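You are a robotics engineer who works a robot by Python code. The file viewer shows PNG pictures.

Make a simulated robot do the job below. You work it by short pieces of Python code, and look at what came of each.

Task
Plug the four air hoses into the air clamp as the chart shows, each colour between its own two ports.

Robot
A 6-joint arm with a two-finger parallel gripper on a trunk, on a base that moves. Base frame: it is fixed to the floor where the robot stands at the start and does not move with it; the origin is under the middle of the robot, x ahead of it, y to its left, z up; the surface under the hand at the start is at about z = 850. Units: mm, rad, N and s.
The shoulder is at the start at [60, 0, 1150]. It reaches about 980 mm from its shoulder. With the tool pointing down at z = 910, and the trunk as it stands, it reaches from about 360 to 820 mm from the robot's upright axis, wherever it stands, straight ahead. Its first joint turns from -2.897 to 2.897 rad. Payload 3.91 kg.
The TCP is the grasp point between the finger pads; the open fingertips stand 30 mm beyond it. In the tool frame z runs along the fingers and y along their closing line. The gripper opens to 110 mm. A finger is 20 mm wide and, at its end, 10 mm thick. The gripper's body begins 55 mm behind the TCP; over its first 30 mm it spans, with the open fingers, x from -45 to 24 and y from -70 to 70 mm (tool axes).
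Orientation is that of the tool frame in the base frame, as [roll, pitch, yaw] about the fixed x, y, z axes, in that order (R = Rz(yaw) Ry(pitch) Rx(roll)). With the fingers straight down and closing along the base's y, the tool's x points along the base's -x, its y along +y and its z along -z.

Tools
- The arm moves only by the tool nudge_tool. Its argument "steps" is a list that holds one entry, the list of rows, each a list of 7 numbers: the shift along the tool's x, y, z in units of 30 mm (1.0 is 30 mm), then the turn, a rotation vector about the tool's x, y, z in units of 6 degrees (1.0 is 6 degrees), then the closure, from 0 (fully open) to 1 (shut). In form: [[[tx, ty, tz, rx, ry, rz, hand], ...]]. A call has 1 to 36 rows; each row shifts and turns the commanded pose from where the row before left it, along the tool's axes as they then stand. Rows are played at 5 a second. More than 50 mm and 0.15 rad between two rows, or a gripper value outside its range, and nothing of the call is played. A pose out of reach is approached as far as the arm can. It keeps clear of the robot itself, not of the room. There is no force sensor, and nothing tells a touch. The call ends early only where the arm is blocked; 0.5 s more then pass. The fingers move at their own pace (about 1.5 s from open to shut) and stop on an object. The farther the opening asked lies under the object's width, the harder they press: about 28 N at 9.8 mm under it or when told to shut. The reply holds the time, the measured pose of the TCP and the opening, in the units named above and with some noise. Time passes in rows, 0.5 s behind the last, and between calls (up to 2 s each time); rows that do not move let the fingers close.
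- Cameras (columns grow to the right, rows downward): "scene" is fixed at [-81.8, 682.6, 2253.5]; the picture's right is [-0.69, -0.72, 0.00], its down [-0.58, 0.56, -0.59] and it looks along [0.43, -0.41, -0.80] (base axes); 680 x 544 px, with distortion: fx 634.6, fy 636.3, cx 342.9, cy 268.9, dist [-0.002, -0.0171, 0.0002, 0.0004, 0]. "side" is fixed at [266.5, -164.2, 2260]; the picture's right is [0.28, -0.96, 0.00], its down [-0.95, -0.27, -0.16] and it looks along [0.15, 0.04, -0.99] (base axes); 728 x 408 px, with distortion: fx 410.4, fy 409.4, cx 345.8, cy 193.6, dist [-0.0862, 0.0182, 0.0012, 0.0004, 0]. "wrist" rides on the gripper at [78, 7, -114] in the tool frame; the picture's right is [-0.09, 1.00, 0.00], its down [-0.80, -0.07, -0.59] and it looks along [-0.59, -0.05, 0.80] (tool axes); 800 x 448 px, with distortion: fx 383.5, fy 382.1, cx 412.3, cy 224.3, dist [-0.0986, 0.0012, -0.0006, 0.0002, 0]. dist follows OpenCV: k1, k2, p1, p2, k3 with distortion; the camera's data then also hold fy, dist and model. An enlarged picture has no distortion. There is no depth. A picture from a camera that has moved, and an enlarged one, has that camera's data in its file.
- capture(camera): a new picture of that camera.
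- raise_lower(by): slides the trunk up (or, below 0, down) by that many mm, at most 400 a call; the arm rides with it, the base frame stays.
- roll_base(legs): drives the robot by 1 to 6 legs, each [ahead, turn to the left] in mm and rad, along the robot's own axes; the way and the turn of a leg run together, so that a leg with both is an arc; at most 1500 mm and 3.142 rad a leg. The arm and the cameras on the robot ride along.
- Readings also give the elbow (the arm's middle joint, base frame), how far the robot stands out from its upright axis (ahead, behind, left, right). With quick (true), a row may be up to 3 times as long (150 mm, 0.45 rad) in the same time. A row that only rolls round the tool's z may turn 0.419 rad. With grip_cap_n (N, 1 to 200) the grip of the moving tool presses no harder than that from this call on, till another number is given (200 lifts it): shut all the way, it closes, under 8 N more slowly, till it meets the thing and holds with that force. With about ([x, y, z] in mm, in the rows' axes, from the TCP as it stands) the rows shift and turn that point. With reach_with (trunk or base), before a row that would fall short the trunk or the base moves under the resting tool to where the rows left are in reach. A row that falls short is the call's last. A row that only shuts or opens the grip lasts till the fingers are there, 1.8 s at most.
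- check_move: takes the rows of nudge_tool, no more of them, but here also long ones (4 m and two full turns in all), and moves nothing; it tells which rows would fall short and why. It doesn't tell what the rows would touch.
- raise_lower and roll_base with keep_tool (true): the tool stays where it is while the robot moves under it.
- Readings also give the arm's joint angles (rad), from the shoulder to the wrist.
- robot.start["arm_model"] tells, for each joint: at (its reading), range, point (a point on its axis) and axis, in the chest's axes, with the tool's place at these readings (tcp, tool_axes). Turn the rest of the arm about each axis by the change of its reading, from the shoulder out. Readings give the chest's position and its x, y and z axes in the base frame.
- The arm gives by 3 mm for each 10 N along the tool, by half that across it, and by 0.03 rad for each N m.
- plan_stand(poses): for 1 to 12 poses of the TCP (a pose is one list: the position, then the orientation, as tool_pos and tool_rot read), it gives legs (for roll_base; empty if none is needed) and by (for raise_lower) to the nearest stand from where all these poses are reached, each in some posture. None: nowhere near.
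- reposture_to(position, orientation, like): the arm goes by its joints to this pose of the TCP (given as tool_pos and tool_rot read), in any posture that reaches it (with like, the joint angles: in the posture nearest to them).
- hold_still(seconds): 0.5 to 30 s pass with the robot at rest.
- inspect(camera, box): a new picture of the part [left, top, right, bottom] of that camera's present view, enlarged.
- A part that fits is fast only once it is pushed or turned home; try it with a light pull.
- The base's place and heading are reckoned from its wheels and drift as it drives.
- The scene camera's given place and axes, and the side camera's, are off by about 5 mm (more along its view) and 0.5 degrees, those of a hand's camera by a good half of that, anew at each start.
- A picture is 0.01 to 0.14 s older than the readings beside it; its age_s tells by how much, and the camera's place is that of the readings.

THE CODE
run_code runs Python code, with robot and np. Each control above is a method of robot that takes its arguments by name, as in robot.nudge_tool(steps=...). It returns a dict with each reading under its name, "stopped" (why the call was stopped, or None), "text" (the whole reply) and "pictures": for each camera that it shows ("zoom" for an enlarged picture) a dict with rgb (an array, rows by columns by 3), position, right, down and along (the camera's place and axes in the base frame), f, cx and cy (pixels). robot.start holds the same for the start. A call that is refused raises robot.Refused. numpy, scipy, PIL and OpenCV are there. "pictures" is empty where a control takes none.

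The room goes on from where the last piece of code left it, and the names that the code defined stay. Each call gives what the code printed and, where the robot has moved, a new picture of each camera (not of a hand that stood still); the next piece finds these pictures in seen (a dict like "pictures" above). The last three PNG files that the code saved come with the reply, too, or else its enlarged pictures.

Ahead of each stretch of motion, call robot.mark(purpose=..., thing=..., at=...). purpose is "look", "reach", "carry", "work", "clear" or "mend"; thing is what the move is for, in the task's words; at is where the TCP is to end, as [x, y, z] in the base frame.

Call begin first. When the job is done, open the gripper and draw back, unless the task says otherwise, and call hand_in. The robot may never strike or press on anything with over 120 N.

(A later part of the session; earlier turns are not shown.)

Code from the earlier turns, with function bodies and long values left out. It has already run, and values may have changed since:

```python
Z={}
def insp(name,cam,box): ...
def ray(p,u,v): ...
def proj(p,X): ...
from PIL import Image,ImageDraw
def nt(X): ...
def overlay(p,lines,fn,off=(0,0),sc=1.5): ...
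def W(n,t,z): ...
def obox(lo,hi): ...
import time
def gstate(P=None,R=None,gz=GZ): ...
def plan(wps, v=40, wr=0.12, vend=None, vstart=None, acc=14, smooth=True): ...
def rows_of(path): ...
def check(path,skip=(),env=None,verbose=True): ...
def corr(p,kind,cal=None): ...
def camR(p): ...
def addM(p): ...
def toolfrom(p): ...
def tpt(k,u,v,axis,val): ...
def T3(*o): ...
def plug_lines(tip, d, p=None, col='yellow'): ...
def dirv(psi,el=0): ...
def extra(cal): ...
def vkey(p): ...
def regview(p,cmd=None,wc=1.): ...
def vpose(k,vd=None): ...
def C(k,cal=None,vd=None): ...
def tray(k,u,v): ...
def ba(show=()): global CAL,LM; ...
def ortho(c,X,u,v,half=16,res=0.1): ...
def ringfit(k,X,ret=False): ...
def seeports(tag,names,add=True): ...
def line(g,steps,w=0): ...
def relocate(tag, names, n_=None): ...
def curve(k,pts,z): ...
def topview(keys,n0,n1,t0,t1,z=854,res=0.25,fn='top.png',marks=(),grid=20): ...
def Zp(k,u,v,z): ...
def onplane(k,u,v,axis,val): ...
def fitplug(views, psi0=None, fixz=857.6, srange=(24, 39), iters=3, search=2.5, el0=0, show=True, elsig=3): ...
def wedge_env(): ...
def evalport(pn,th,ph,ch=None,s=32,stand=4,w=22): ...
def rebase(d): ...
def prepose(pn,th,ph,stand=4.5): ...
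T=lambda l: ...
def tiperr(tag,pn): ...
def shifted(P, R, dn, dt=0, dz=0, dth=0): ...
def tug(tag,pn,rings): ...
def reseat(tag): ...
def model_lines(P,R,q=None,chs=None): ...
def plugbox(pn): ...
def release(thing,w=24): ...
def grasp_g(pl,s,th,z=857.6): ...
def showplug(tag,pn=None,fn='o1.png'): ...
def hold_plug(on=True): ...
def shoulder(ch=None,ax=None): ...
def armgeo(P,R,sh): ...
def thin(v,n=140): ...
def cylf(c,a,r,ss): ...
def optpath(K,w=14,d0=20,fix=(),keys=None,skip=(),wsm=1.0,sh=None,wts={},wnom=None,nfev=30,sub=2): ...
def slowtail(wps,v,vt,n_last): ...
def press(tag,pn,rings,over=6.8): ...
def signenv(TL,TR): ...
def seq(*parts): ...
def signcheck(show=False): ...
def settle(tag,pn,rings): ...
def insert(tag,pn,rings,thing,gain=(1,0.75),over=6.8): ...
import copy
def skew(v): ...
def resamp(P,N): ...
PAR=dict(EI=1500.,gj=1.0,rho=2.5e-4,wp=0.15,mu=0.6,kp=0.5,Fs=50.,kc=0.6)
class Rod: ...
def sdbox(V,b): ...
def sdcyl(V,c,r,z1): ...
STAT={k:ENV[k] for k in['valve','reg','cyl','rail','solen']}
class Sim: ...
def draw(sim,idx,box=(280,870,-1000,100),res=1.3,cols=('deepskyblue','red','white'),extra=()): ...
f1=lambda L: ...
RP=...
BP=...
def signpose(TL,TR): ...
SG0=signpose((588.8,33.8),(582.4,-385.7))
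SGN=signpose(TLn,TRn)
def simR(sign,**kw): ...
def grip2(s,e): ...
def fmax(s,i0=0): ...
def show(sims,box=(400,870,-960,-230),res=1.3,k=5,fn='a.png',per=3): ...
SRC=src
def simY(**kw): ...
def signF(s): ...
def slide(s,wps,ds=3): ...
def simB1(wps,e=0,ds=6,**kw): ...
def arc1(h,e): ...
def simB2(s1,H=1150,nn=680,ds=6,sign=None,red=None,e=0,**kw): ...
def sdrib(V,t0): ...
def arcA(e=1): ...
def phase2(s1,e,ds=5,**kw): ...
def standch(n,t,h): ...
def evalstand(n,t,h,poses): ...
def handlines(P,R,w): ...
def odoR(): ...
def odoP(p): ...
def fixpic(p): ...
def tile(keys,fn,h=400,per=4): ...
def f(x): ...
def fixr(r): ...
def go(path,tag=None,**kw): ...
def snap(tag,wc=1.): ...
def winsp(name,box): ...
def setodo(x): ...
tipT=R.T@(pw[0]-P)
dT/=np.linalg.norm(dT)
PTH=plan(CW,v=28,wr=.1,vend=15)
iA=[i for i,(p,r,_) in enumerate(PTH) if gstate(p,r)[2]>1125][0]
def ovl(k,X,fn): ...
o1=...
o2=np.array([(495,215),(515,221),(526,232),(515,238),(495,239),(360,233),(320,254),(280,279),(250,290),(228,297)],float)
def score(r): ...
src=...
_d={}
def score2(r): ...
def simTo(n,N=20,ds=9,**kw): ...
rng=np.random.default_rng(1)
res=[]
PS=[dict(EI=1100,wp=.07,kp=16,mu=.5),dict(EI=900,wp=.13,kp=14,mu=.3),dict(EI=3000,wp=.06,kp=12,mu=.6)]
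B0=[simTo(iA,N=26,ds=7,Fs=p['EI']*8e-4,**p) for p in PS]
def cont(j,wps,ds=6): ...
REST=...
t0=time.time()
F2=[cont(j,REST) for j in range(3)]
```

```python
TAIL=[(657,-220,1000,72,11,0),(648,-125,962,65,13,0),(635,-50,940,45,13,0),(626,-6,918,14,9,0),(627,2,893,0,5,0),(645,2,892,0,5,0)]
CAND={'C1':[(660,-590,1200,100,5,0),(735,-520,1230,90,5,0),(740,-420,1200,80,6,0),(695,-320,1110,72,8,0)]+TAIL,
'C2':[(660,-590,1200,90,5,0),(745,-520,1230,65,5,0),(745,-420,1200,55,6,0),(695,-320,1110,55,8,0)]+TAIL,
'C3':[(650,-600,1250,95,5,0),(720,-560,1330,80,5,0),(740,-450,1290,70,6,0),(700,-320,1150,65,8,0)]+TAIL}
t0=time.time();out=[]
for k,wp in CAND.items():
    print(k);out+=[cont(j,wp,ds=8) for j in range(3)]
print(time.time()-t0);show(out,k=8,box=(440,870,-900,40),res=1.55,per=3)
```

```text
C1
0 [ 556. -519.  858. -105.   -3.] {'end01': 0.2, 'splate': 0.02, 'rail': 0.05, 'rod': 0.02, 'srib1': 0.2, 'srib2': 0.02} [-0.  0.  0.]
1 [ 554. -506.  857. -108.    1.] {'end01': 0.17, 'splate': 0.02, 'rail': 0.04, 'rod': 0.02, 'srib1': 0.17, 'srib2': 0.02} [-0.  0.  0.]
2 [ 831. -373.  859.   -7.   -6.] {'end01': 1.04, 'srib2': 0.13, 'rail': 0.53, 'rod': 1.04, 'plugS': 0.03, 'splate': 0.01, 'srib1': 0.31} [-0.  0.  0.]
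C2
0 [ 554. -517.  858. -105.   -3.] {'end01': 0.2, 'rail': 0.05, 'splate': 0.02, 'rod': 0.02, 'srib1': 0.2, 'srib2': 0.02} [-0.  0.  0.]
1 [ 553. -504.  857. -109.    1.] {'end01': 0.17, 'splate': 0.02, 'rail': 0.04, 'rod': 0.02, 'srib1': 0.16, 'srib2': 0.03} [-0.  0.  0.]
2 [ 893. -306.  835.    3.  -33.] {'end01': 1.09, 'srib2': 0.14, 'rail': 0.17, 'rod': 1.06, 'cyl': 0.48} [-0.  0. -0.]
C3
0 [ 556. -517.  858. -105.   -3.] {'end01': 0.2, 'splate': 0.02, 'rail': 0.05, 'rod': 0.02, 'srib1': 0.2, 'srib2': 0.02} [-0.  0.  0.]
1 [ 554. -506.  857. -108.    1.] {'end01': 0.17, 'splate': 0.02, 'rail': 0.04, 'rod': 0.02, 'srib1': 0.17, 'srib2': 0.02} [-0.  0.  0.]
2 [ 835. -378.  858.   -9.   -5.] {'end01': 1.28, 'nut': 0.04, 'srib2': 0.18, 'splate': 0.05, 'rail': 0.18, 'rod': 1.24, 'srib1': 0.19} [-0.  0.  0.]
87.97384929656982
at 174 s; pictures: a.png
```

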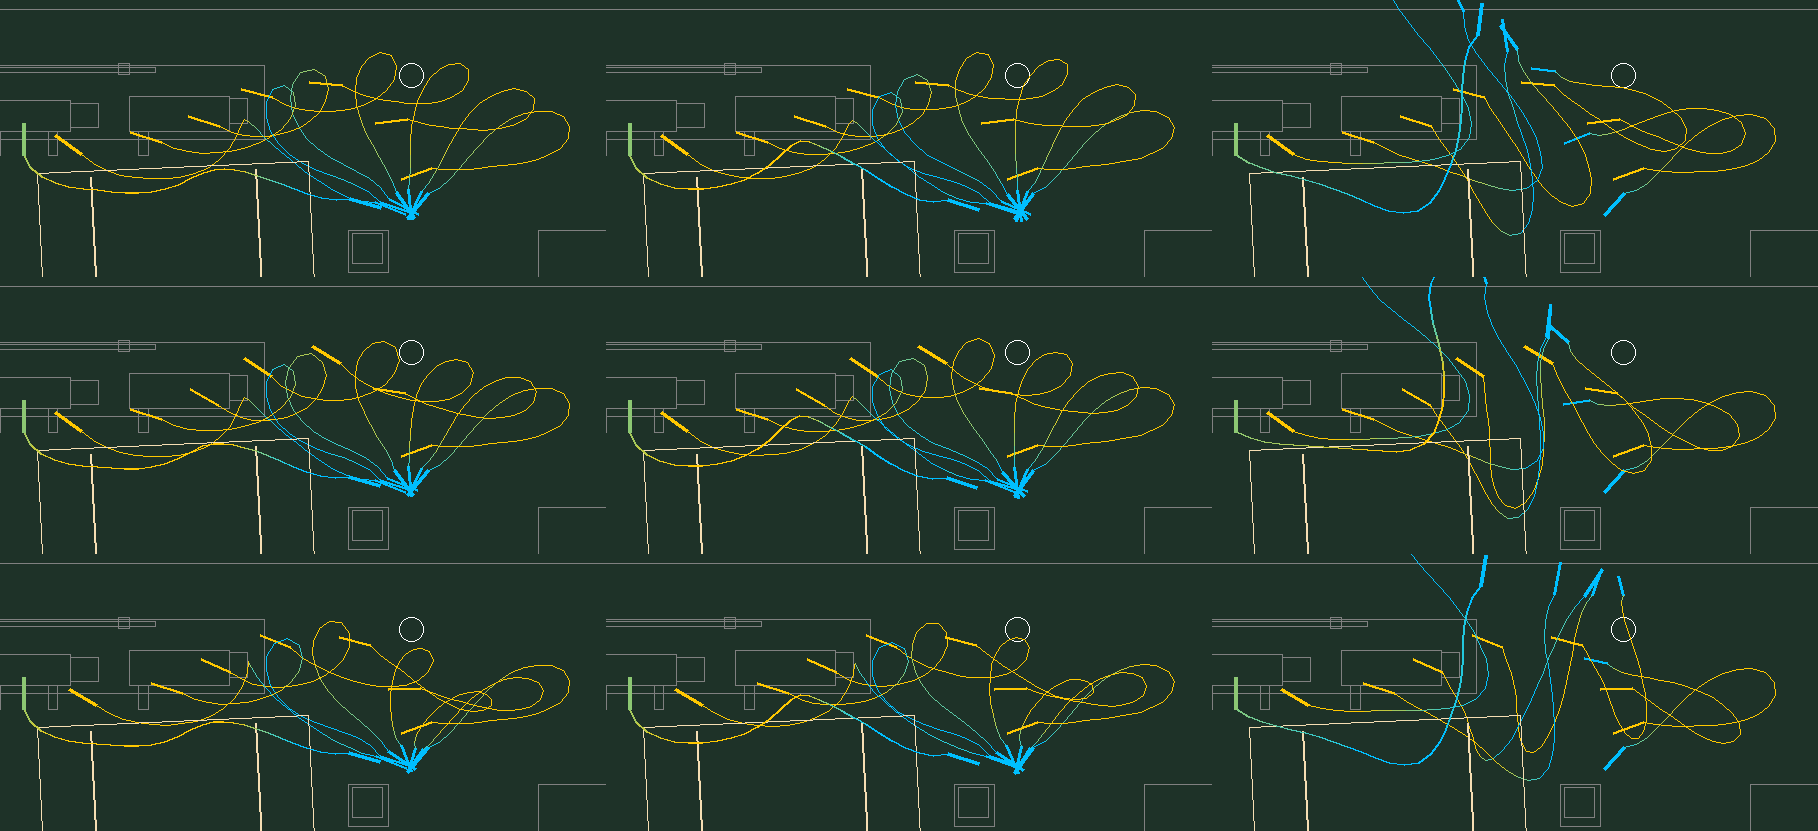

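```python
insp('v4','scene',[450,78,498,116]);P,R=vpose('j4');bk=P+R@(tipT-50*dT);print(nt(bk))
# hose centre in the wrist picture, rays -> find depth that matches the scene view
L=[]
for uv in[(411,128),(419,103),(428,75),(436,40),(443,3)]:
    o,d=ray(C('j4'),*uv);L.append((np.array([o+d*x for x in np.linspace(120,330,8)]),'yellow'))
overlay(C('v4'),L+plug_lines(P+R@tipT,R@dT,C('v4'),'cyan'),'a.png',sc=1.5)
im=Z['v4']['rgb'].astype(float);bl=(im[...,2]-im[...,1])>35
for uv in[(411,128),(419,103),(428,75),(436,40),(443,3)]:
    o,d=ray(C('j4'),*uv);xs=np.linspace(120,330,400);p=proj(C('v4'),o+np.outer(xs,d)).round().astype(int);ok=(p[:,0]>=0)&(p[:,0]<680)&(p[:,1]>=0)&(p[:,1]<545);m=np.zeros(400,bool);m[ok]=bl[p[ok,1],p[ok,0]]
    e=np.flatnonzero(np.diff(np.r_[0,m,0]));print(uv,[nt(o+d*xs[(a+b-1)//2]).round().tolist() for a,b in zip(e[::2],e[1::2])])
```

```text
[ 609.4 -630.  1144.5]
(411, 128) [[608.0, -633.0, 1144.0], [607.0, -630.0, 1135.0], [607.0, -629.0, 1131.0]]
(419, 103) []
(428, 75) []
(436, 40) [[602.0, -660.0, 1064.0]]
(443, 3) [[607.0, -678.0, 1120.0], [603.0, -679.0, 1064.0]]
at 174 s; pictures: a.png
```

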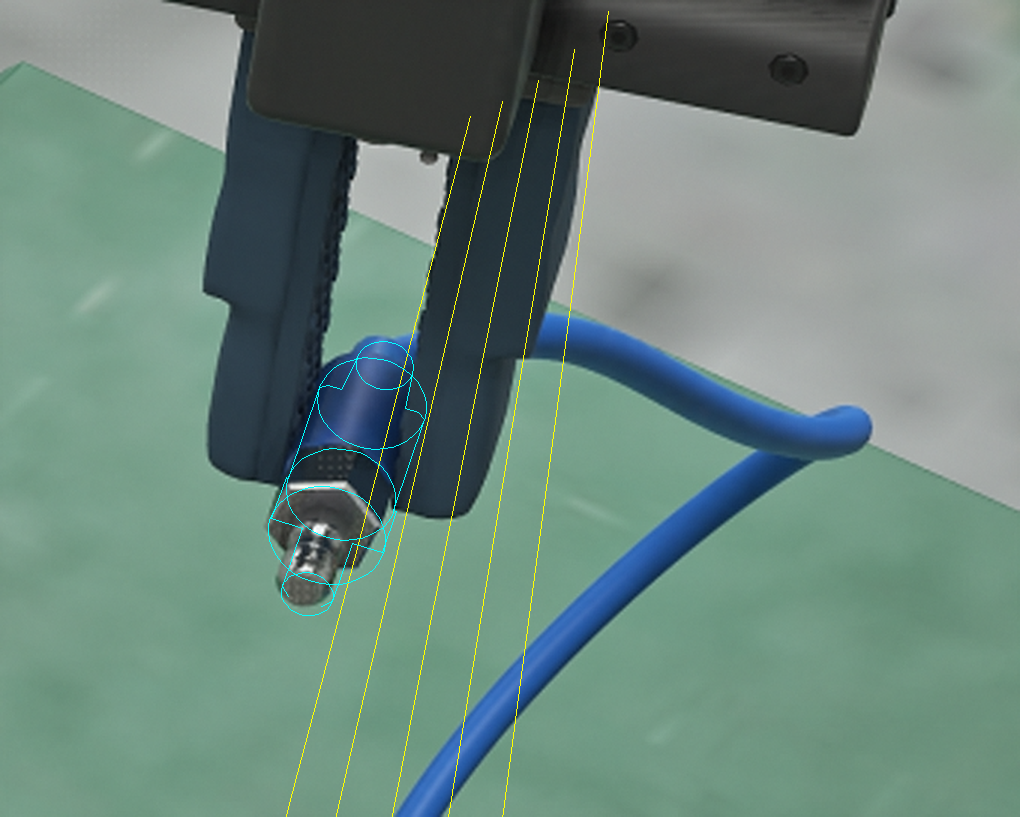

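```python
pth=plan([(650,-598,1225,106,5,0,0),(700,-572,1300,102,5,0,0)],v=26,wr=.1,vend=8);check(pth);print(robot.check_move(steps=[rows_of(pth)])['text'])
go(pth);SEG2=pth
insp('v1','scene',[370,20,530,200]);insp('v2','side',[430,75,600,215]);tile(['v1','v2'],'a.png',per=2)
```

```text
9 rows [((145.0, 0), ('plug', 'sign')), ((165.7, 0), ('finger', 'sign')), ((171.0, 0), ('body', 'sign')), ((182.8, 0), ('plug', 'holder')), ((183.6, 0), ('finger', 'holder')), ((209.3, 0), ('flange', 'sign')), ((297.7, 5), ('plug', 'rib2'))] q end [-0.01, 0.55, 0.0, 0.97, -0.08, 1.59, -1.97]
every row is in reach
t 176.2 cmd [ 700. -572. 1300.  102.    5.   -0.] meas [ 699.7 -573.3 1300.4  102.1    5.     0. ] w 12.5 chest [  98.4 -421.  1149.4] q [  -0.   31.    0.   55.   -5.   92. -113.]
a.png cell 728 545
at 177 s; pictures: scene, wrist, side, a.png
```

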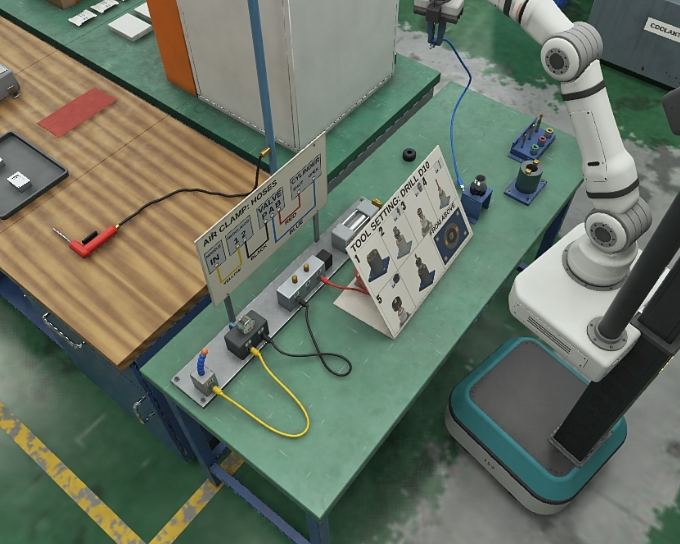

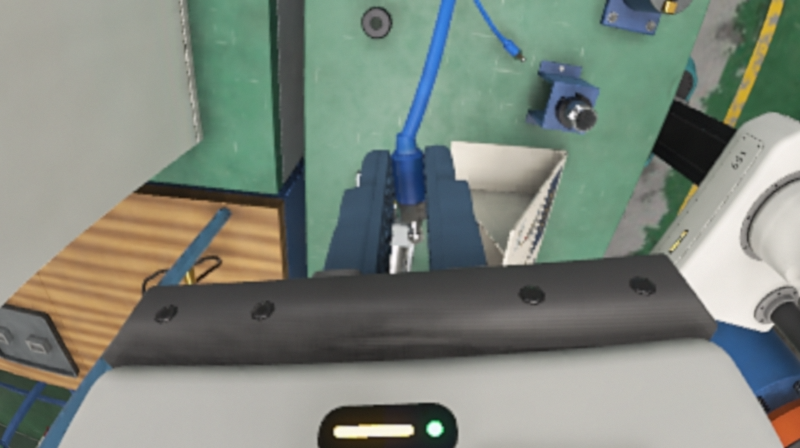

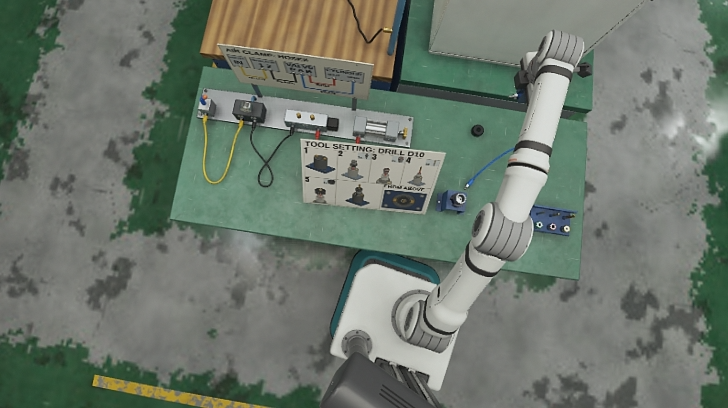

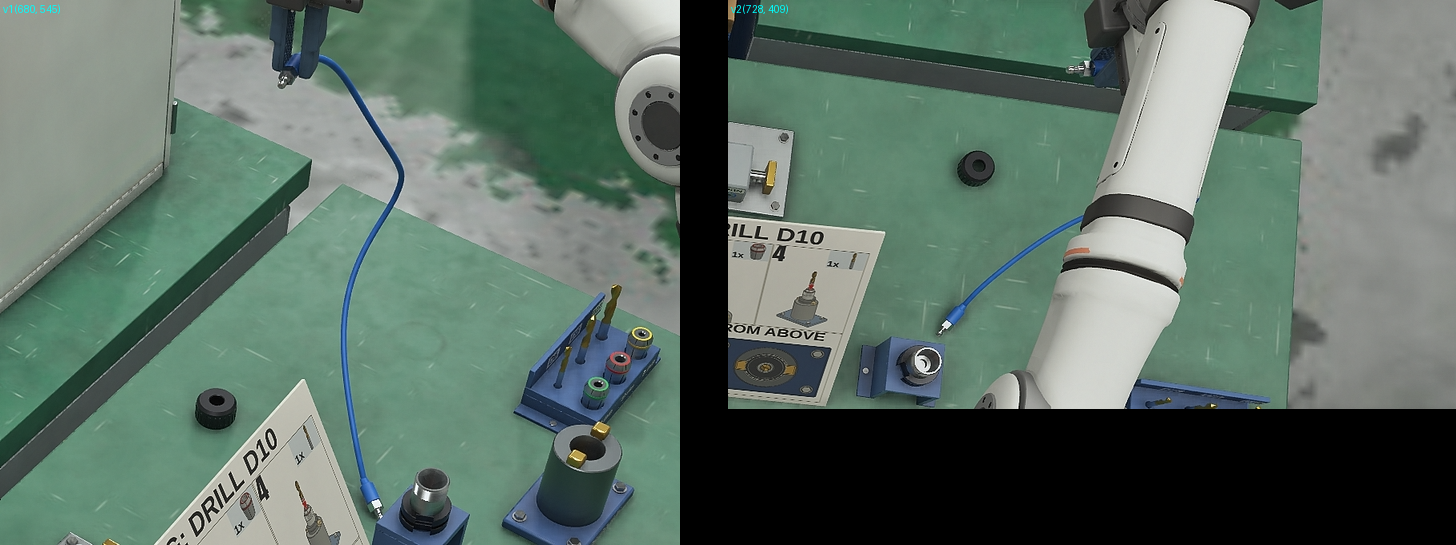

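```python
Z['v1b'],Z['v2b']=Z['v1'],Z['v2'];snap('j5');insp('v3','scene',[440,160,480,192]);insp('v4','side',[452,168,496,200]);winsp('j5c',[450,0,560,80]);tile(['v3','v4','j5c'],'a.png',per=2)
# keep the first observation: same cameras, same boxes
insp('v1','scene',[385,60,535,200]);insp('v2','side',[440,100,590,215])
```

```text
cam-derived [ 701.5 -573.5 1300.9  102.1    4.9    0. ] fused [ 700.4 -572.9 1300.4  102.1    5.     0. ]
a.png cell 800 545
at 177 s; pictures: a.png
```

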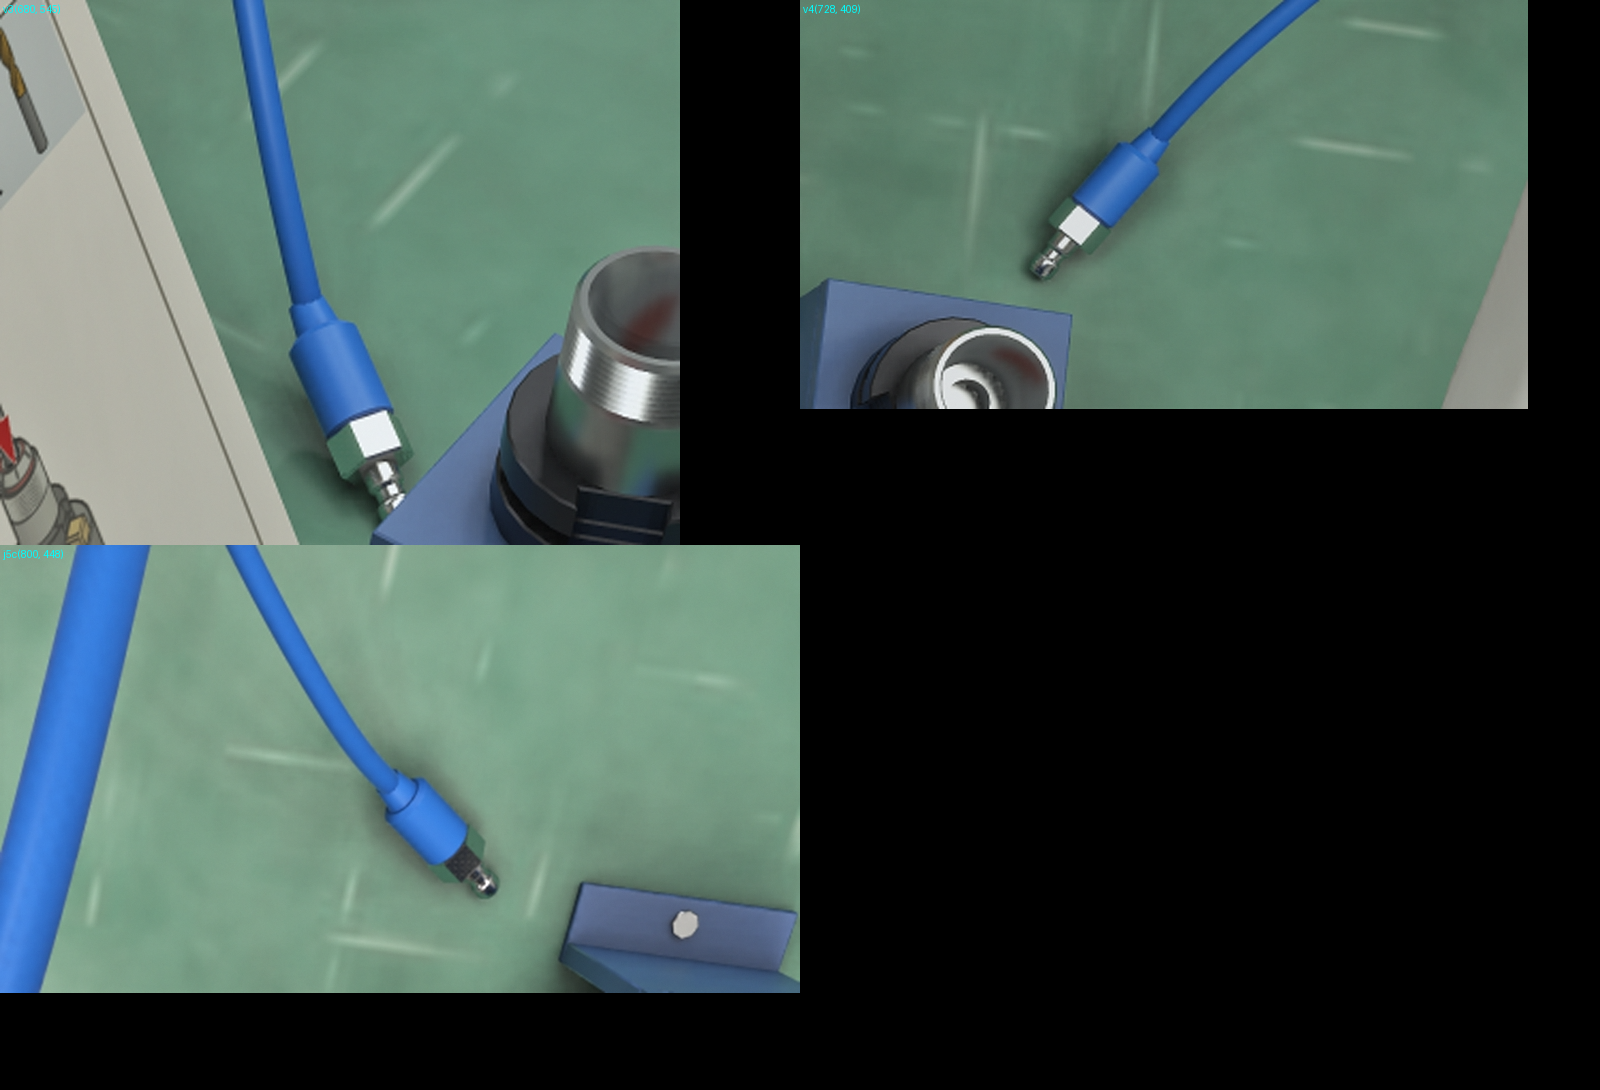

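```python
print('b1 tip',Zp('v4',238,278,854),'back',T3(('v4',358,133),('v3',306,308)),T3(('v4',358,133),('j5c',395,240)),'apex',T3(('v1b',402,177),('v2b',471,197)))
insp('v5','scene',[420,22,480,70]);P,R=vpose('j5');print(nt(P+R@(tipT-50*dT)))
im=Z['v5']['rgb'].astype(float);bl=(im[...,2]-im[...,1])>35
for uv in[(411,128),(420,103),(430,75),(440,40),(448,3)]:
    o,d=ray(C('j5'),*uv);xs=np.linspace(120,330,400);p=proj(C('v5'),o+np.outer(xs,d)).round().astype(int);ok=(p[:,0]>=0)&(p[:,0]<680)&(p[:,1]>=0)&(p[:,1]<545);m=np.zeros(400,bool);m[ok]=bl[p[ok,1],p[ok,0]]
    e=np.flatnonzero(np.diff(np.r_[0,m,0]));print(uv,[nt(o+d*xs[(a+b-1)//2]).round().tolist() for a,b in zip(e[::2],e[1::2])])
Image.fromarray(Z['v5']['rgb']).save('a.png')
```

```text
b1 tip [ 536.  -575.9  854. ] back (array([ 578.1, -601.2,  865.7]), array([0.4, 0.4])) (array([ 576.3, -598.3,  875.2]), array([0.1, 0.1])) apex (array([ 676.5, -771.4, 1083.4]), array([0.6, 0.6]))
[ 703.8 -588.8 1299.9]
(411, 128) []
(420, 103) []
(430, 75) [[697.0, -611.0, 1291.0]]
(440, 40) [[695.0, -623.0, 1281.0]]
(448, 3) [[693.0, -637.0, 1268.0]]
at 177 s; pictures: a.png
```

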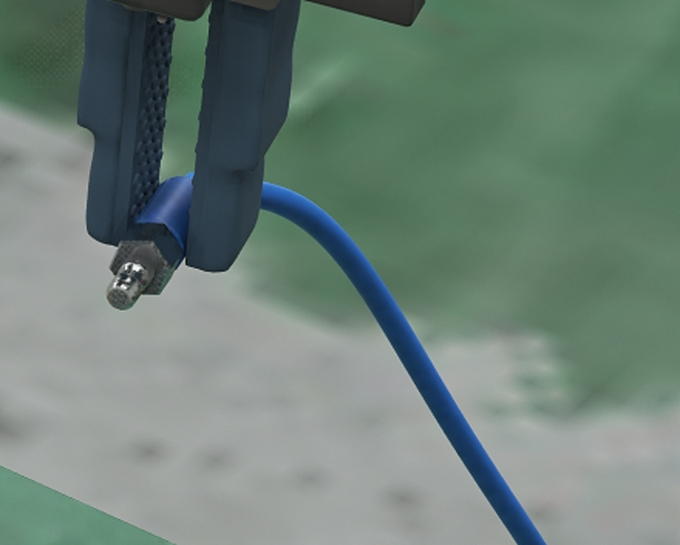

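```python
src=SRC.replace("if i in(0,r.n-2):","if i==r.pin:").replace("kk=kb*PAR['gj']*.5;lim=max(0,an-1.9)*30","kk=0.3;tw=0;lim=0")
_d={};exec(src,globals(),_d);Sim.step=_d['step'];SRC3=src;Rod.pin=0
o3=np.array([(325,60),(345,77),(370,118),(393,155),(402,177),(392,205),(370,237),(350,282),(343,335),(347,390),(356,445),(364,478)],float)
o4=np.array([(471,197),(354,218),(315,238),(275,268),(235,304)],float)
def sc_(r,obs):
    X=np.array([W(*x) for x in r.X()[1:-1]]);Xs=resamp(X,200);e=[]
    for k,o,sc in obs:
        uv=proj(C(k),Xs);e+=list(np.linalg.norm(o[:,None]-uv[None],axis=2).min(1)*sc)
    return np.sqrt(np.mean(np.square(e)))
def simNow(N=20,ds=10,**kw):
    s=simTo(iA,N=N,ds=ds,kp=.02,**kw);r=s.rods[0];X=r.X();e1=sc_(r,(('v1',o1,.68),('v2',o2,.95)));d1=(X[0]-[534,-590,855],X[1]-[566,-623,858])
    s.g=s.move(r,s.g,[(650,-598,1225,106,-3,0),(700,-572,1300,102,-3,0)],ds=ds);s.vel=None;s.settle(5);s.rec();X=r.X();e2=sc_(r,(('v1b',o3,.8),('v2b',o4,1.1)));d2=(X[0]-[536,-576,854],X[1]-[577,-600,870])
    return s,np.sqrt(e1**2+e2**2+0.1*sum((d**2).sum() for d in d1+d2)),(e1,e2,d1[1].round(),d2[1].round())
rng=np.random.default_rng(2);t0=time.time();res=[]
while time.time()-t0<140:
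    EI=np.exp(rng.uniform(np.log(300),np.log(2500)));wp=np.exp(rng.uniform(np.log(.03),np.log(.2)));mu=rng.uniform(.25,1.0);gj=rng.choice([.4,.8,1.5])
    s,e,inf=simNow(EI=EI,wp=wp,mu=mu,gj=gj,Fs=50);res.append((e,EI,wp,mu,gj,inf))
res.sort(key=lambda x:x[0]);print(len(res))
for x in res[:8]:print('%.1f EI %.0f wp %.3f mu %.2f gj %.1f'%x[:5],'%.1f %.1f'%x[5][:2],x[5][2:])
```

```text
36
35.5 EI 1104 wp 0.035 mu 0.44 gj 0.4 7.6 18.1 (array([-10.,  26.,  -1.]), array([ 17., -16.,  -5.]))
37.3 EI 652 wp 0.081 mu 0.26 gj 0.8 22.0 13.4 (array([-4., 44., -1.]), array([  6.,  18., -13.]))
38.0 EI 909 wp 0.045 mu 0.33 gj 0.8 19.4 16.0 (array([ 6., 47., -1.]), array([ 40.,  13., -12.]))
38.3 EI 688 wp 0.043 mu 0.51 gj 1.5 13.5 9.4 (array([ 9., 15., -1.]), array([ 13.,  -8., -13.]))
52.6 EI 377 wp 0.037 mu 0.40 gj 0.8 29.3 30.1 (array([ 5., 34., -1.]), array([-10.,  23., -13.]))
54.2 EI 772 wp 0.055 mu 0.29 gj 1.5 33.9 25.2 (array([29., 56., -1.]), array([ 50.,  29., -13.]))
59.8 EI 1053 wp 0.128 mu 0.56 gj 0.8 12.0 17.7 (array([ 15., -24.,  -1.]), array([ 18., -52., -12.]))
60.6 EI 1071 wp 0.120 mu 0.39 gj 0.4 12.5 22.9 (array([  6., -21.,  -2.]), array([ 14., -46., -12.]))
at 177 s; pictures: none, as the robot has not moved
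```

```python
PS=[dict(EI=800,wp=.045,mu=.5,gj=1.),dict(EI=1100,wp=.04,mu=.45,gj=.5),dict(EI=650,wp=.07,mu=.35,gj=1.)]
PAR.update(PS[0]);PAR['kp']=.02;PAR['Fs']=50;t0=time.time()
def mkred(sign):
    P_=np.array(RP);c=P_[7];Q=(P_-c)@np.array([[0,-1],[1,0.]]);Q=Q+(np.array([549,237])-Q[0])
    r=Rod(Q,0,0,N=20);r.pin=r.n-2;s=Sim([r],sign);s.settle(10);g=r.grip(0);s.rec()
    g=s.move(r,g,[(570,240,900,10,0,0),(610,120,935,10,0,0),(622,-10,925,0,0,0),(626,-42,897,0,0,0),(645,-42.7,892,0,0,0)],ds=6);print(r.plug(1).round())
    g=r.grip(1);g=s.move(r,g,[(g[0],g[1],890,g[3],0,0),(612,120,935,30,0,5),(617,-14,940,-25,0,13),(617,-108,915,-25,0,16),(626,-182,893,0,0,17),(645,-182.9,892,0,0,17)],ds=4);s.vel=None;s.settle(10);s.rec();print('red',signF(s).round(2),fmax(s));return s
sR=mkred(SGN);RED=sR.rods[0];overlay(C('k10'),[(np.array([W(*x) for x in RED.X()]),'cyan')],'b.png',sc=1.)
def mkblue(alpha):
    P_=np.array(BP);a=np.radians(-137);Q=(P_-P_[-1])@np.array([[np.cos(a),np.sin(a)],[-np.sin(a),np.cos(a)]])+[590,-293 if alpha else 2]
    r=Rod(Q,0,0,N=26);s=Sim([r],None);s.stat['tab']=obox((0,-1005,700),(856,425,850.5));[s.stat.pop(k) for k in('plugB','plugS','plugP')];s.settle(10)
    g=r.grip(1);s.move(r,g,[(606,g[1],895,0,0,0),(645,-292.7 if alpha else 2,892,0,0,0)],ds=5)
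    g=r.grip(0);t=2 if alpha else -292.7;s.move(r,g,[(g[0]-10,g[1],915,0,0,0),(600,(t+g[1])/2,915,0,0,0),(620,t,893,0,0,0),(645,t,892,0,0,0)],ds=6);s.vel=None;s.settle(10);return s
ims=[]
for al in(0,1):
    s=mkblue(al);s.rec();ims.append(draw(s,[-1],box=(340,720,-420,100),res=1.5));s.sign=SG0+[-130,0,0];s.vel=None;s.fn={}
    for dn,dt in[(-45,0),(-25,0),(-25,15),(-25,-15)]:
        slide(s,[SG0+[dn,dt,0]],ds=4);print(al,dn,dt,signF(s).round(2),{k:v.round(2).tolist() for k,v in s.F.items() if k[0]=='s'},s.rods[0].X().max(0).round());ims.append(draw(s,[-1],box=(340,720,-420,100),res=1.5))
Image.fromarray(np.vstack([np.hstack([np.array(i) for i in ims[j:j+5]]) for j in(0,5)])).save('a.png');print(time.time()-t0)
```

```text
[587. 112. 857.  98.  -0.]
red [-0.2 -0.5 -0.1] {'end00': 10.18, 'plugB': 10.31, 'end01': 17.59, 'splate': 0.03, 'srib1': 0.62, 'plugS': 16.93}
0 -45 0 [-0.7 -0.2 -0.3] {'splate': [-0.05, -0.0, -0.11], 'srib1': [-0.6, -0.23, -0.14]} [679.  10. 892.]
0 -25 0 [-1.1 -0.5 -0.5] {'sboard': [-0.03, 0.02, 0.02], 'splate': [0.0, 0.04, -0.15], 'srib1': [-1.11, -0.55, -0.42]} [679.  15. 892.]
0 -25 15 [-1.  -0.5 -0.5] {'sboard': [-0.17, -0.06, 0.08], 'splate': [-0.04, -0.04, -0.21], 'srib1': [-0.77, -0.41, -0.32]} [679.  13. 892.]
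0 -25 -15 [-0.8 -0.4 -0.4] {'splate': [0.03, 0.04, -0.1], 'srib1': [-0.79, -0.45, -0.27]} [679.  14. 892.]
1 -45 0 [-0.  -0.  -0.1] {'splate': [-0.03, -0.0, -0.07], 'self': [0.0, -0.0, 0.03]} [679.   2. 892.]
1 -25 0 [-0.   0.  -0.1] {'splate': [-0.02, -0.0, -0.07], 'srib1': [-0.02, 0.01, -0.0], 'self': [-0.01, 0.01, 0.02]} [679.   2. 892.]
1 -25 15 [-0.  -0.  -0.1] {'splate': [-0.01, -0.03, -0.06], 'self': [0.0, -0.0, 0.02]} [679.   2. 892.]
1 -25 -15 [-0.1  0.1 -0.1] {'splate': [0.0, 0.03, -0.06], 'srib1': [-0.06, 0.02, -0.02], 'self': [-0.01, -0.0, 0.02]} [679.   2. 892.]
38.20855188369751
at 177 s; pictures: b.png, a.png
```

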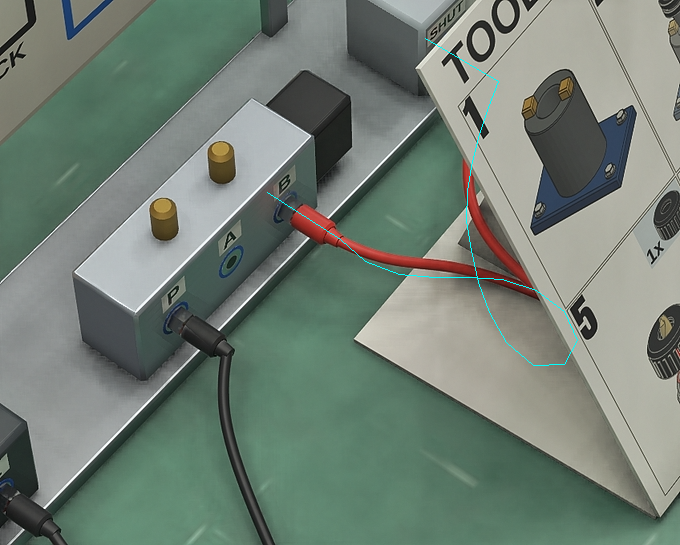

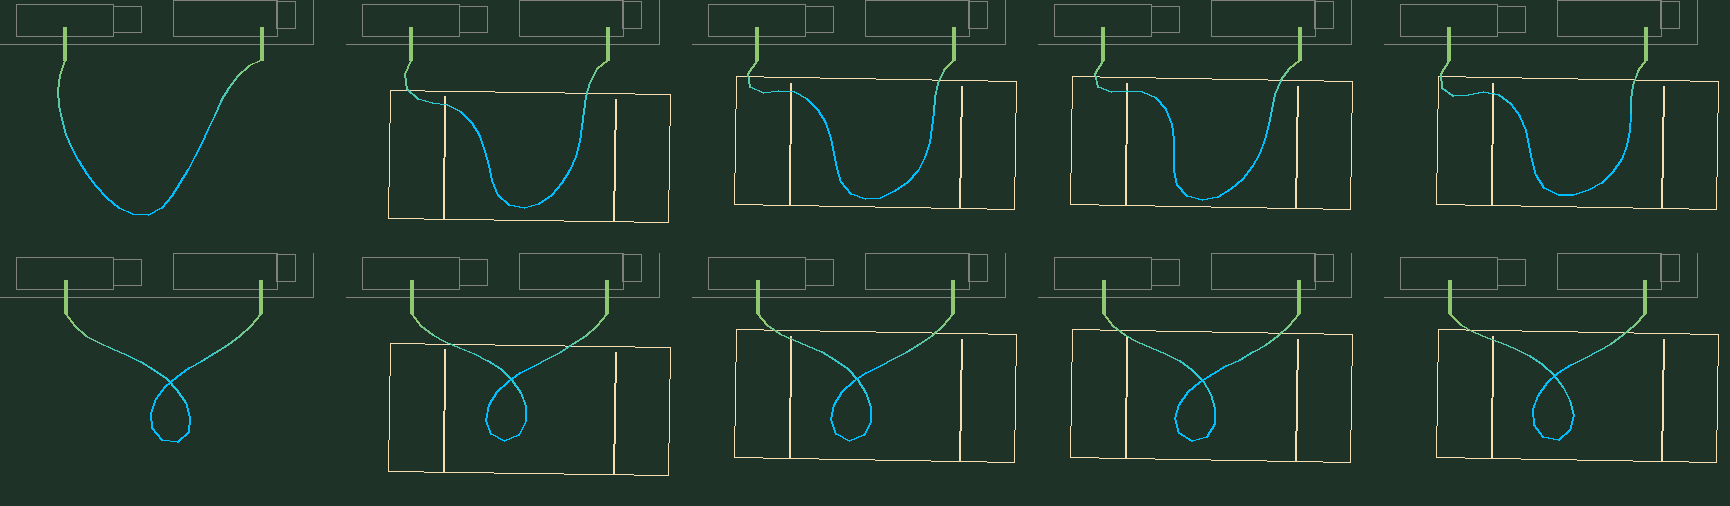

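```python
STAT.pop('plugP',None);STAT['stand']=obox((448,-562,840),(512,-500,925))
B1=[]
for p in PS:
    s,e,inf=simNow(N=26,ds=8,Fs=50,**p);print(round(e),inf);X=s.rods[0].X()
    # pin the free plug to where it was seen, then let it go
    r=s.rods[0];g=s.g;g1=r.grip(0);s.move(r,g1,[(564,-592,862,149,-15,0)],ds=5);r.fix.pop(0);r.r[:2]=[3.3,7];r.grip(1);r.off=r.off;s.vel=None;s.settle(12);s.rec();s.g=np.r_[r.plug(1)[:4],0,0];print(r.plug(0).round(),s.g);B1.append(s)
def cont(j,wps,ds=7,B=None):
    PAR.update(PS[j]);PAR['Fs']=PS[j]['EI']*1.0e-3;s=copy.deepcopy((B or B1)[j]);s.log=s.log[-1:];r=s.rods[0]
    s.g=s.move(r,s.g,[(*c[:4],c[4]-5,c[5]) for c in wps],ds=ds);s.vel=None;s.settle(5);s.rec();print(j,r.plug(0).round(),fmax(s),((s.sign-SGN)*[1,1,57]).round());return s
TAIL=[(660,-350,1020,70,6,0),(640,-310,950,40,8,0),(627,-294,905,5,5,0),(627,-293,893,0,5,0),(645,-292.7,892,0,5,0)]
CAND={'D1':[(700,-490,1260,95,5,0),(685,-410,1150,85,5,0)]+TAIL,'D2':[(710,-520,1370,98,5,0),(705,-430,1300,92,5,0),(685,-385,1150,85,5,0)]+TAIL}
t0=time.time();out=[]
for k,wp in CAND.items():
    print(k);out+=[cont(j,wp) for j in range(3)]
print(time.time()-t0);show(out,k=8,box=(420,870,-860,-200),res=1.15,per=3)
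```

```text
39 (np.float64(4.6459833870205065), np.float64(6.851344125780106), array([ 3.,  7., -1.]), array([ 15., -21., -13.]))
[ 588. -580.  857. -178.   -1.] [ 700.  -572.  1299.9  102.     0.     0. ]
38 (np.float64(3.625417692959039), np.float64(15.483348394320888), array([-6., 15., -1.]), array([ 22., -22.,  -4.]))
[ 604. -588.  862.  173.  -19.] [ 700.  -572.  1299.9  102.     0.     0. ]
37 (np.float64(11.590036284929818), np.float64(4.267247915908274), array([-0., 18., -1.]), array([  5.,  -5., -13.]))
[ 569. -585.  857. -179.   -0.] [ 700.  -572.  1299.9  102.     0.     0. ]
D1
0 [ 529. -555.  857.  -20.    1.] {'end01': 0.43, 'end00': 0.02, 'splate': 0.02, 'stand': 0.05, 'srib2': 0.41} [-0. -0. -0.]
1 [ 526. -518.  857.  -38.    9.] {'end01': 0.61, 'end00': 0.02, 'stand': 0.07, 'splate': 0.1, 'srib2': 1.55} [-0. -0. -0.]
2 [ 550. -576.  857.  -15.    0.] {'end01': 0.39, 'end00': 0.01, 'splate': 0.04, 'srib2': 0.38} [-0. -0. -0.]
D2
0 [ 669. -583.  857.  178.    0.] {'end01': 0.65, 'end00': 0.02, 'holder': 0.66, 'stand': 0.14, 'srib2': 0.67} [-1.  0. -0.]
1 [ 742. -523.  857. -108.    4.] {'end01': 0.54, 'end00': 0.02, 'holder': 0.86, 'srib2': 0.55, 'sboard': 0.01} [-0.  0. -0.]
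2 [ 565. -576.  857.   -4.    0.] {'end01': 0.38, 'end00': 0.01, 'splate': 0.04, 'srib2': 0.37} [-0. -0. -0.]
32.12892413139343
at 177 s; pictures: a.png
```

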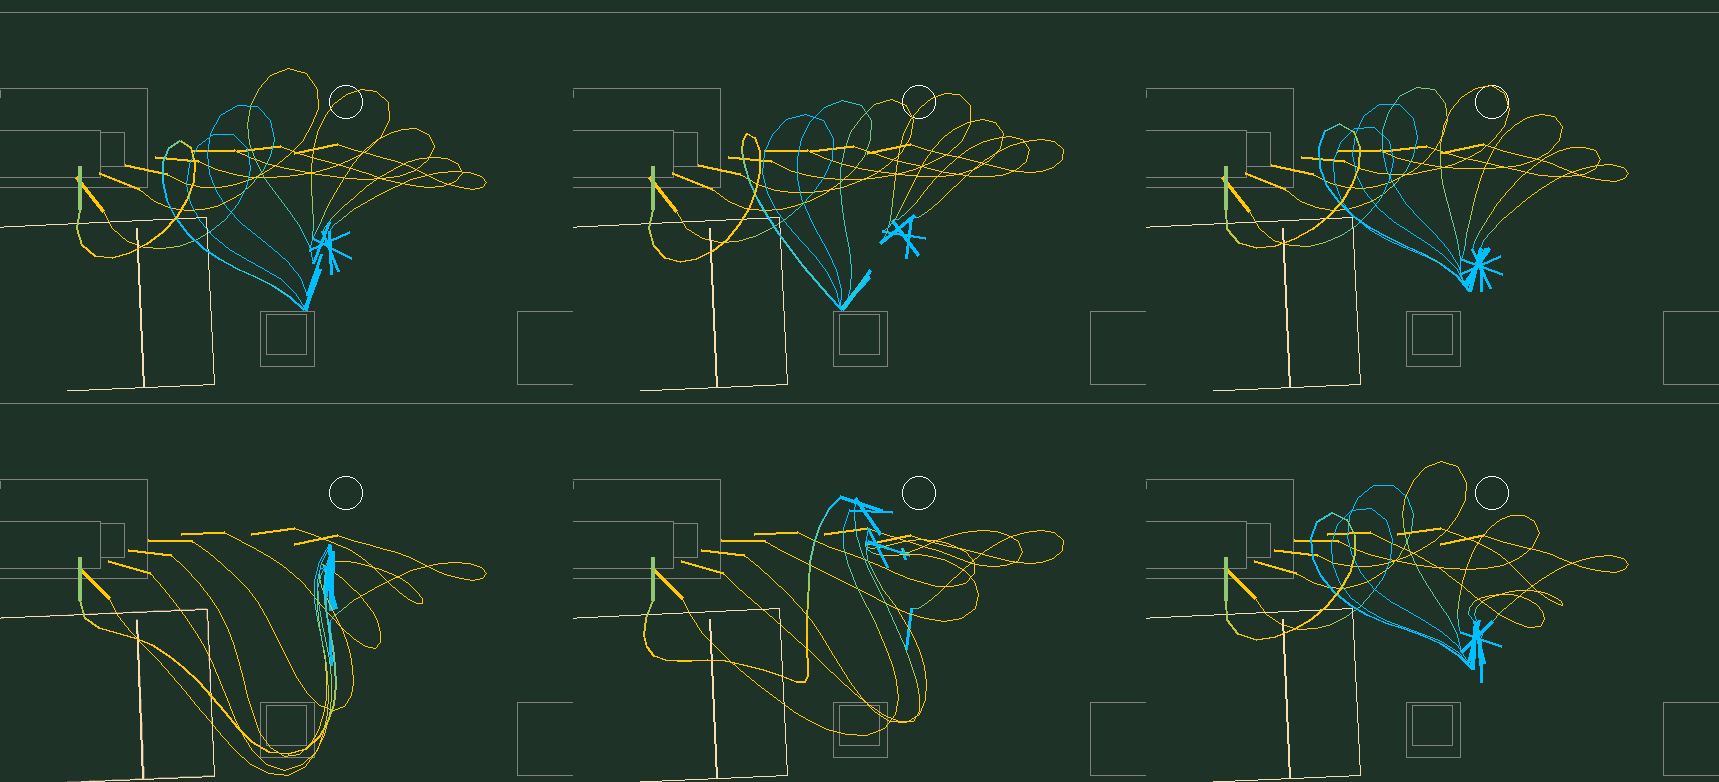

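```python
CAND={'E1':[(745,-610,1330,115,5,0),(750,-540,1290,112,5,0),(720,-440,1170,100,5,0)]+TAIL,
'E2':[(740,-570,1345,120,5,0),(745,-480,1290,118,5,0),(715,-410,1160,105,5,0)]+TAIL,
'E3':[(770,-560,1310,110,5,0),(790,-470,1260,105,5,0),(740,-400,1150,95,5,0)]+TAIL}
t0=time.time();out2=[]
for k,wp in CAND.items():
    print(k);out2+=[cont(j,wp) for j in range(3)]
print(time.time()-t0);show(out2,k=8,box=(440,900,-860,-200),res=1.15,per=3)
```

```text
E1
0 [ 544. -573.  857.  -23.    1.] {'end01': 0.43, 'end00': 0.02, 'splate': 0.02, 'srib2': 0.41} [-0. -0. -0.]
1 [ 522. -577.  858.  -11.   15.] {'end01': 0.54, 'end00': 0.02, 'stand': 0.07, 'splate': 0.05, 'srib2': 0.54} [-0. -0. -0.]
2 [ 580. -584.  857.   -7.    0.] {'end01': 0.38, 'end00': 0.01, 'splate': 0.03, 'srib2': 0.37} [-0. -0. -0.]
E2
0 [ 529. -552.  857.  -18.    1.] {'end01': 0.43, 'end00': 0.02, 'stand': 0.05, 'splate': 0.02, 'srib2': 0.54} [-0. -0. -0.]
1 [ 468. -452.  857.   -8.    5.] {'end01': 0.6, 'end00': 0.02, 'splate': 0.13, 'srib2': 1.64} [-0.  0. -0.]
2 [ 579. -578.  857.   -6.    0.] {'end01': 0.38, 'end00': 0.01, 'splate': 0.03, 'srib2': 0.37} [-0. -0. -0.]
E3
0 [ 528. -543.  857.  -22.    1.] {'end01': 0.46, 'end00': 0.02, 'stand': 0.06, 'splate': 0.04, 'srib2': 0.44} [-0. -0. -0.]
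1 [ 467. -452.  857.  -10.    4.] {'end01': 0.6, 'end00': 0.02, 'splate': 0.13, 'srib2': 2.08} [-0.  0. -0.]
2 [ 566. -576.  857.   -2.    0.] {'end01': 0.38, 'end00': 0.01, 'splate': 0.04, 'srib2': 0.37} [-0. -0. -0.]
49.81545615196228
at 177 s; pictures: a.png
```

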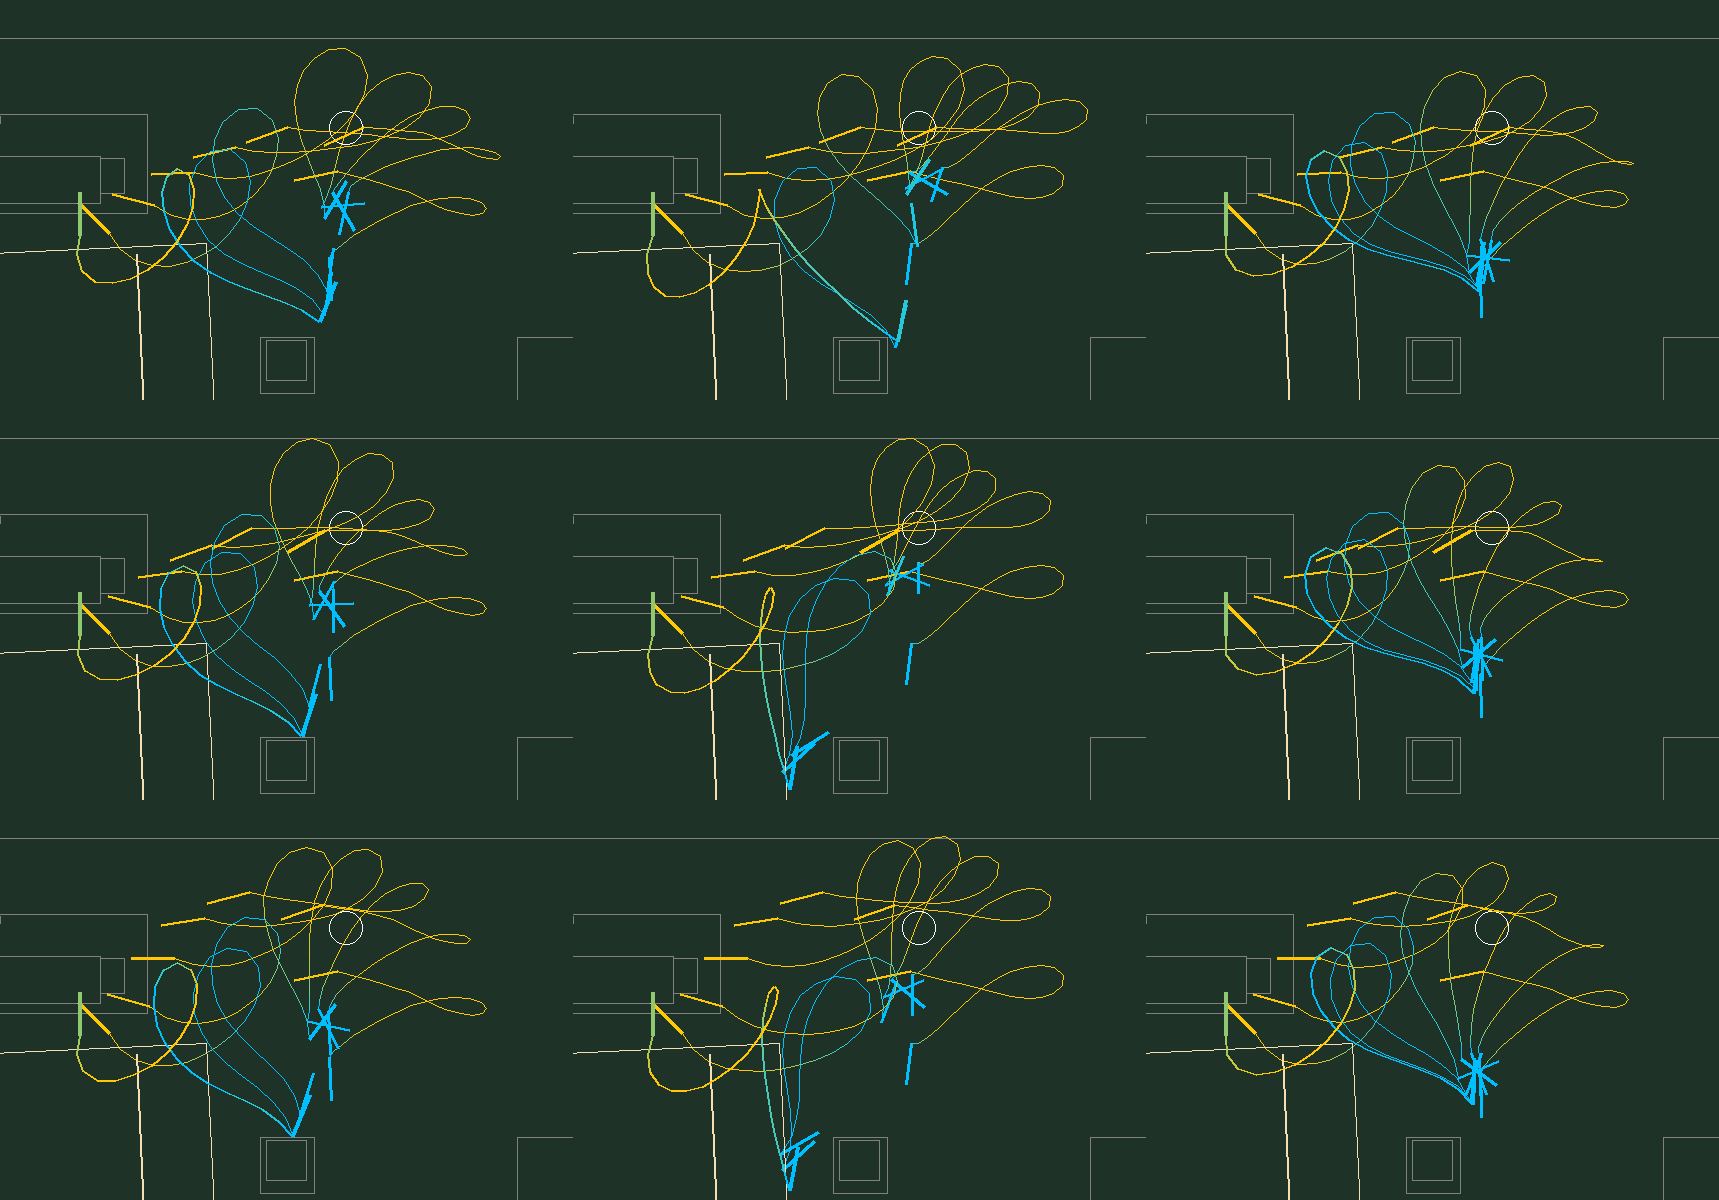

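```python
TAIL=[(650,-370,960,80,6,0),(636,-315,935,45,8,0),(627,-294,903,5,5,0),(627,-293,893,0,5,0),(645,-292.7,892,0,5,0)]
CAND={'G1':[(715,-530,1390,100,5,0),(705,-460,1370,100,5,0),(680,-440,1200,102,5,0),(665,-420,1060,100,5,0)]+TAIL,
'G2':[(715,-520,1400,105,5,0),(700,-450,1370,110,5,0),(680,-430,1200,115,5,0),(668,-415,1060,110,5,0)]+TAIL,
'G3':[(735,-500,1380,102,5,0),(730,-420,1340,105,5,0),(690,-400,1180,108,5,0),(668,-390,1050,100,5,0)]+TAIL}
t0=time.time();out2=[]
for k,wp in CAND.items():
    print(k);out2+=[cont(j,wp) for j in range(3)]
print(time.time()-t0);show(out2,k=9,box=(420,880,-860,-200),res=1.15,per=3)
```

```text
G1
0 [ 779. -560.  857. -144.    1.] {'end01': 0.52, 'end00': 0.02, 'nut': 0.02, 'holder': 0.08, 'stand': 0.07, 'srib2': 0.49} [-0. -0. -0.]
1 [ 795. -443.  857. -105.    2.] {'end01': 0.78, 'end00': 0.02, 'nut': 0, 'stand': 0.03, 'srib2': 0.8} [-0. -0. -0.]
2 [ 538. -561.  857.  -13.    0.] {'end01': 0.41, 'end00': 0.01, 'nut': 0.04, 'srib2': 0.4, 'splate': 0.06} [-0. -0. -0.]
G2
0 [ 791. -555.  857. -149.    1.] {'end01': 0.59, 'end00': 0.02, 'nut': 0.02, 'stand': 0.08, 'srib2': 0.61} [-0. -0. -0.]
1 [ 778. -387.  857. -107.    2.] {'end01': 0.77, 'end00': 0.02, 'nut': 0.33, 'stand': 0, 'srib2': 0.79} [-0. -0. -0.]
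2 [ 564. -577.  857.  -17.    0.] {'end01': 0.4, 'end00': 0.01, 'srib2': 0.39, 'splate': 0.01} [-0. -0. -0.]
G3
0 [ 792. -561.  857. -147.    1.] {'end01': 0.59, 'end00': 0.02, 'holder': 0.04, 'stand': 0.06, 'nut': 0.02, 'srib2': 0.61} [-0. -0. -0.]
1 [ 805. -448.  857.  -88.    1.] {'end01': 0.76, 'end00': 0.02, 'srib2': 0.78} [-0. -0. -0.]
2 [ 567. -575.  857.  -15.    0.] {'end01': 0.4, 'end00': 0.01, 'srib2': 0.39, 'splate': 0.05} [-0. -0. -0.]
61.47977805137634
at 177 s; pictures: a.png
```

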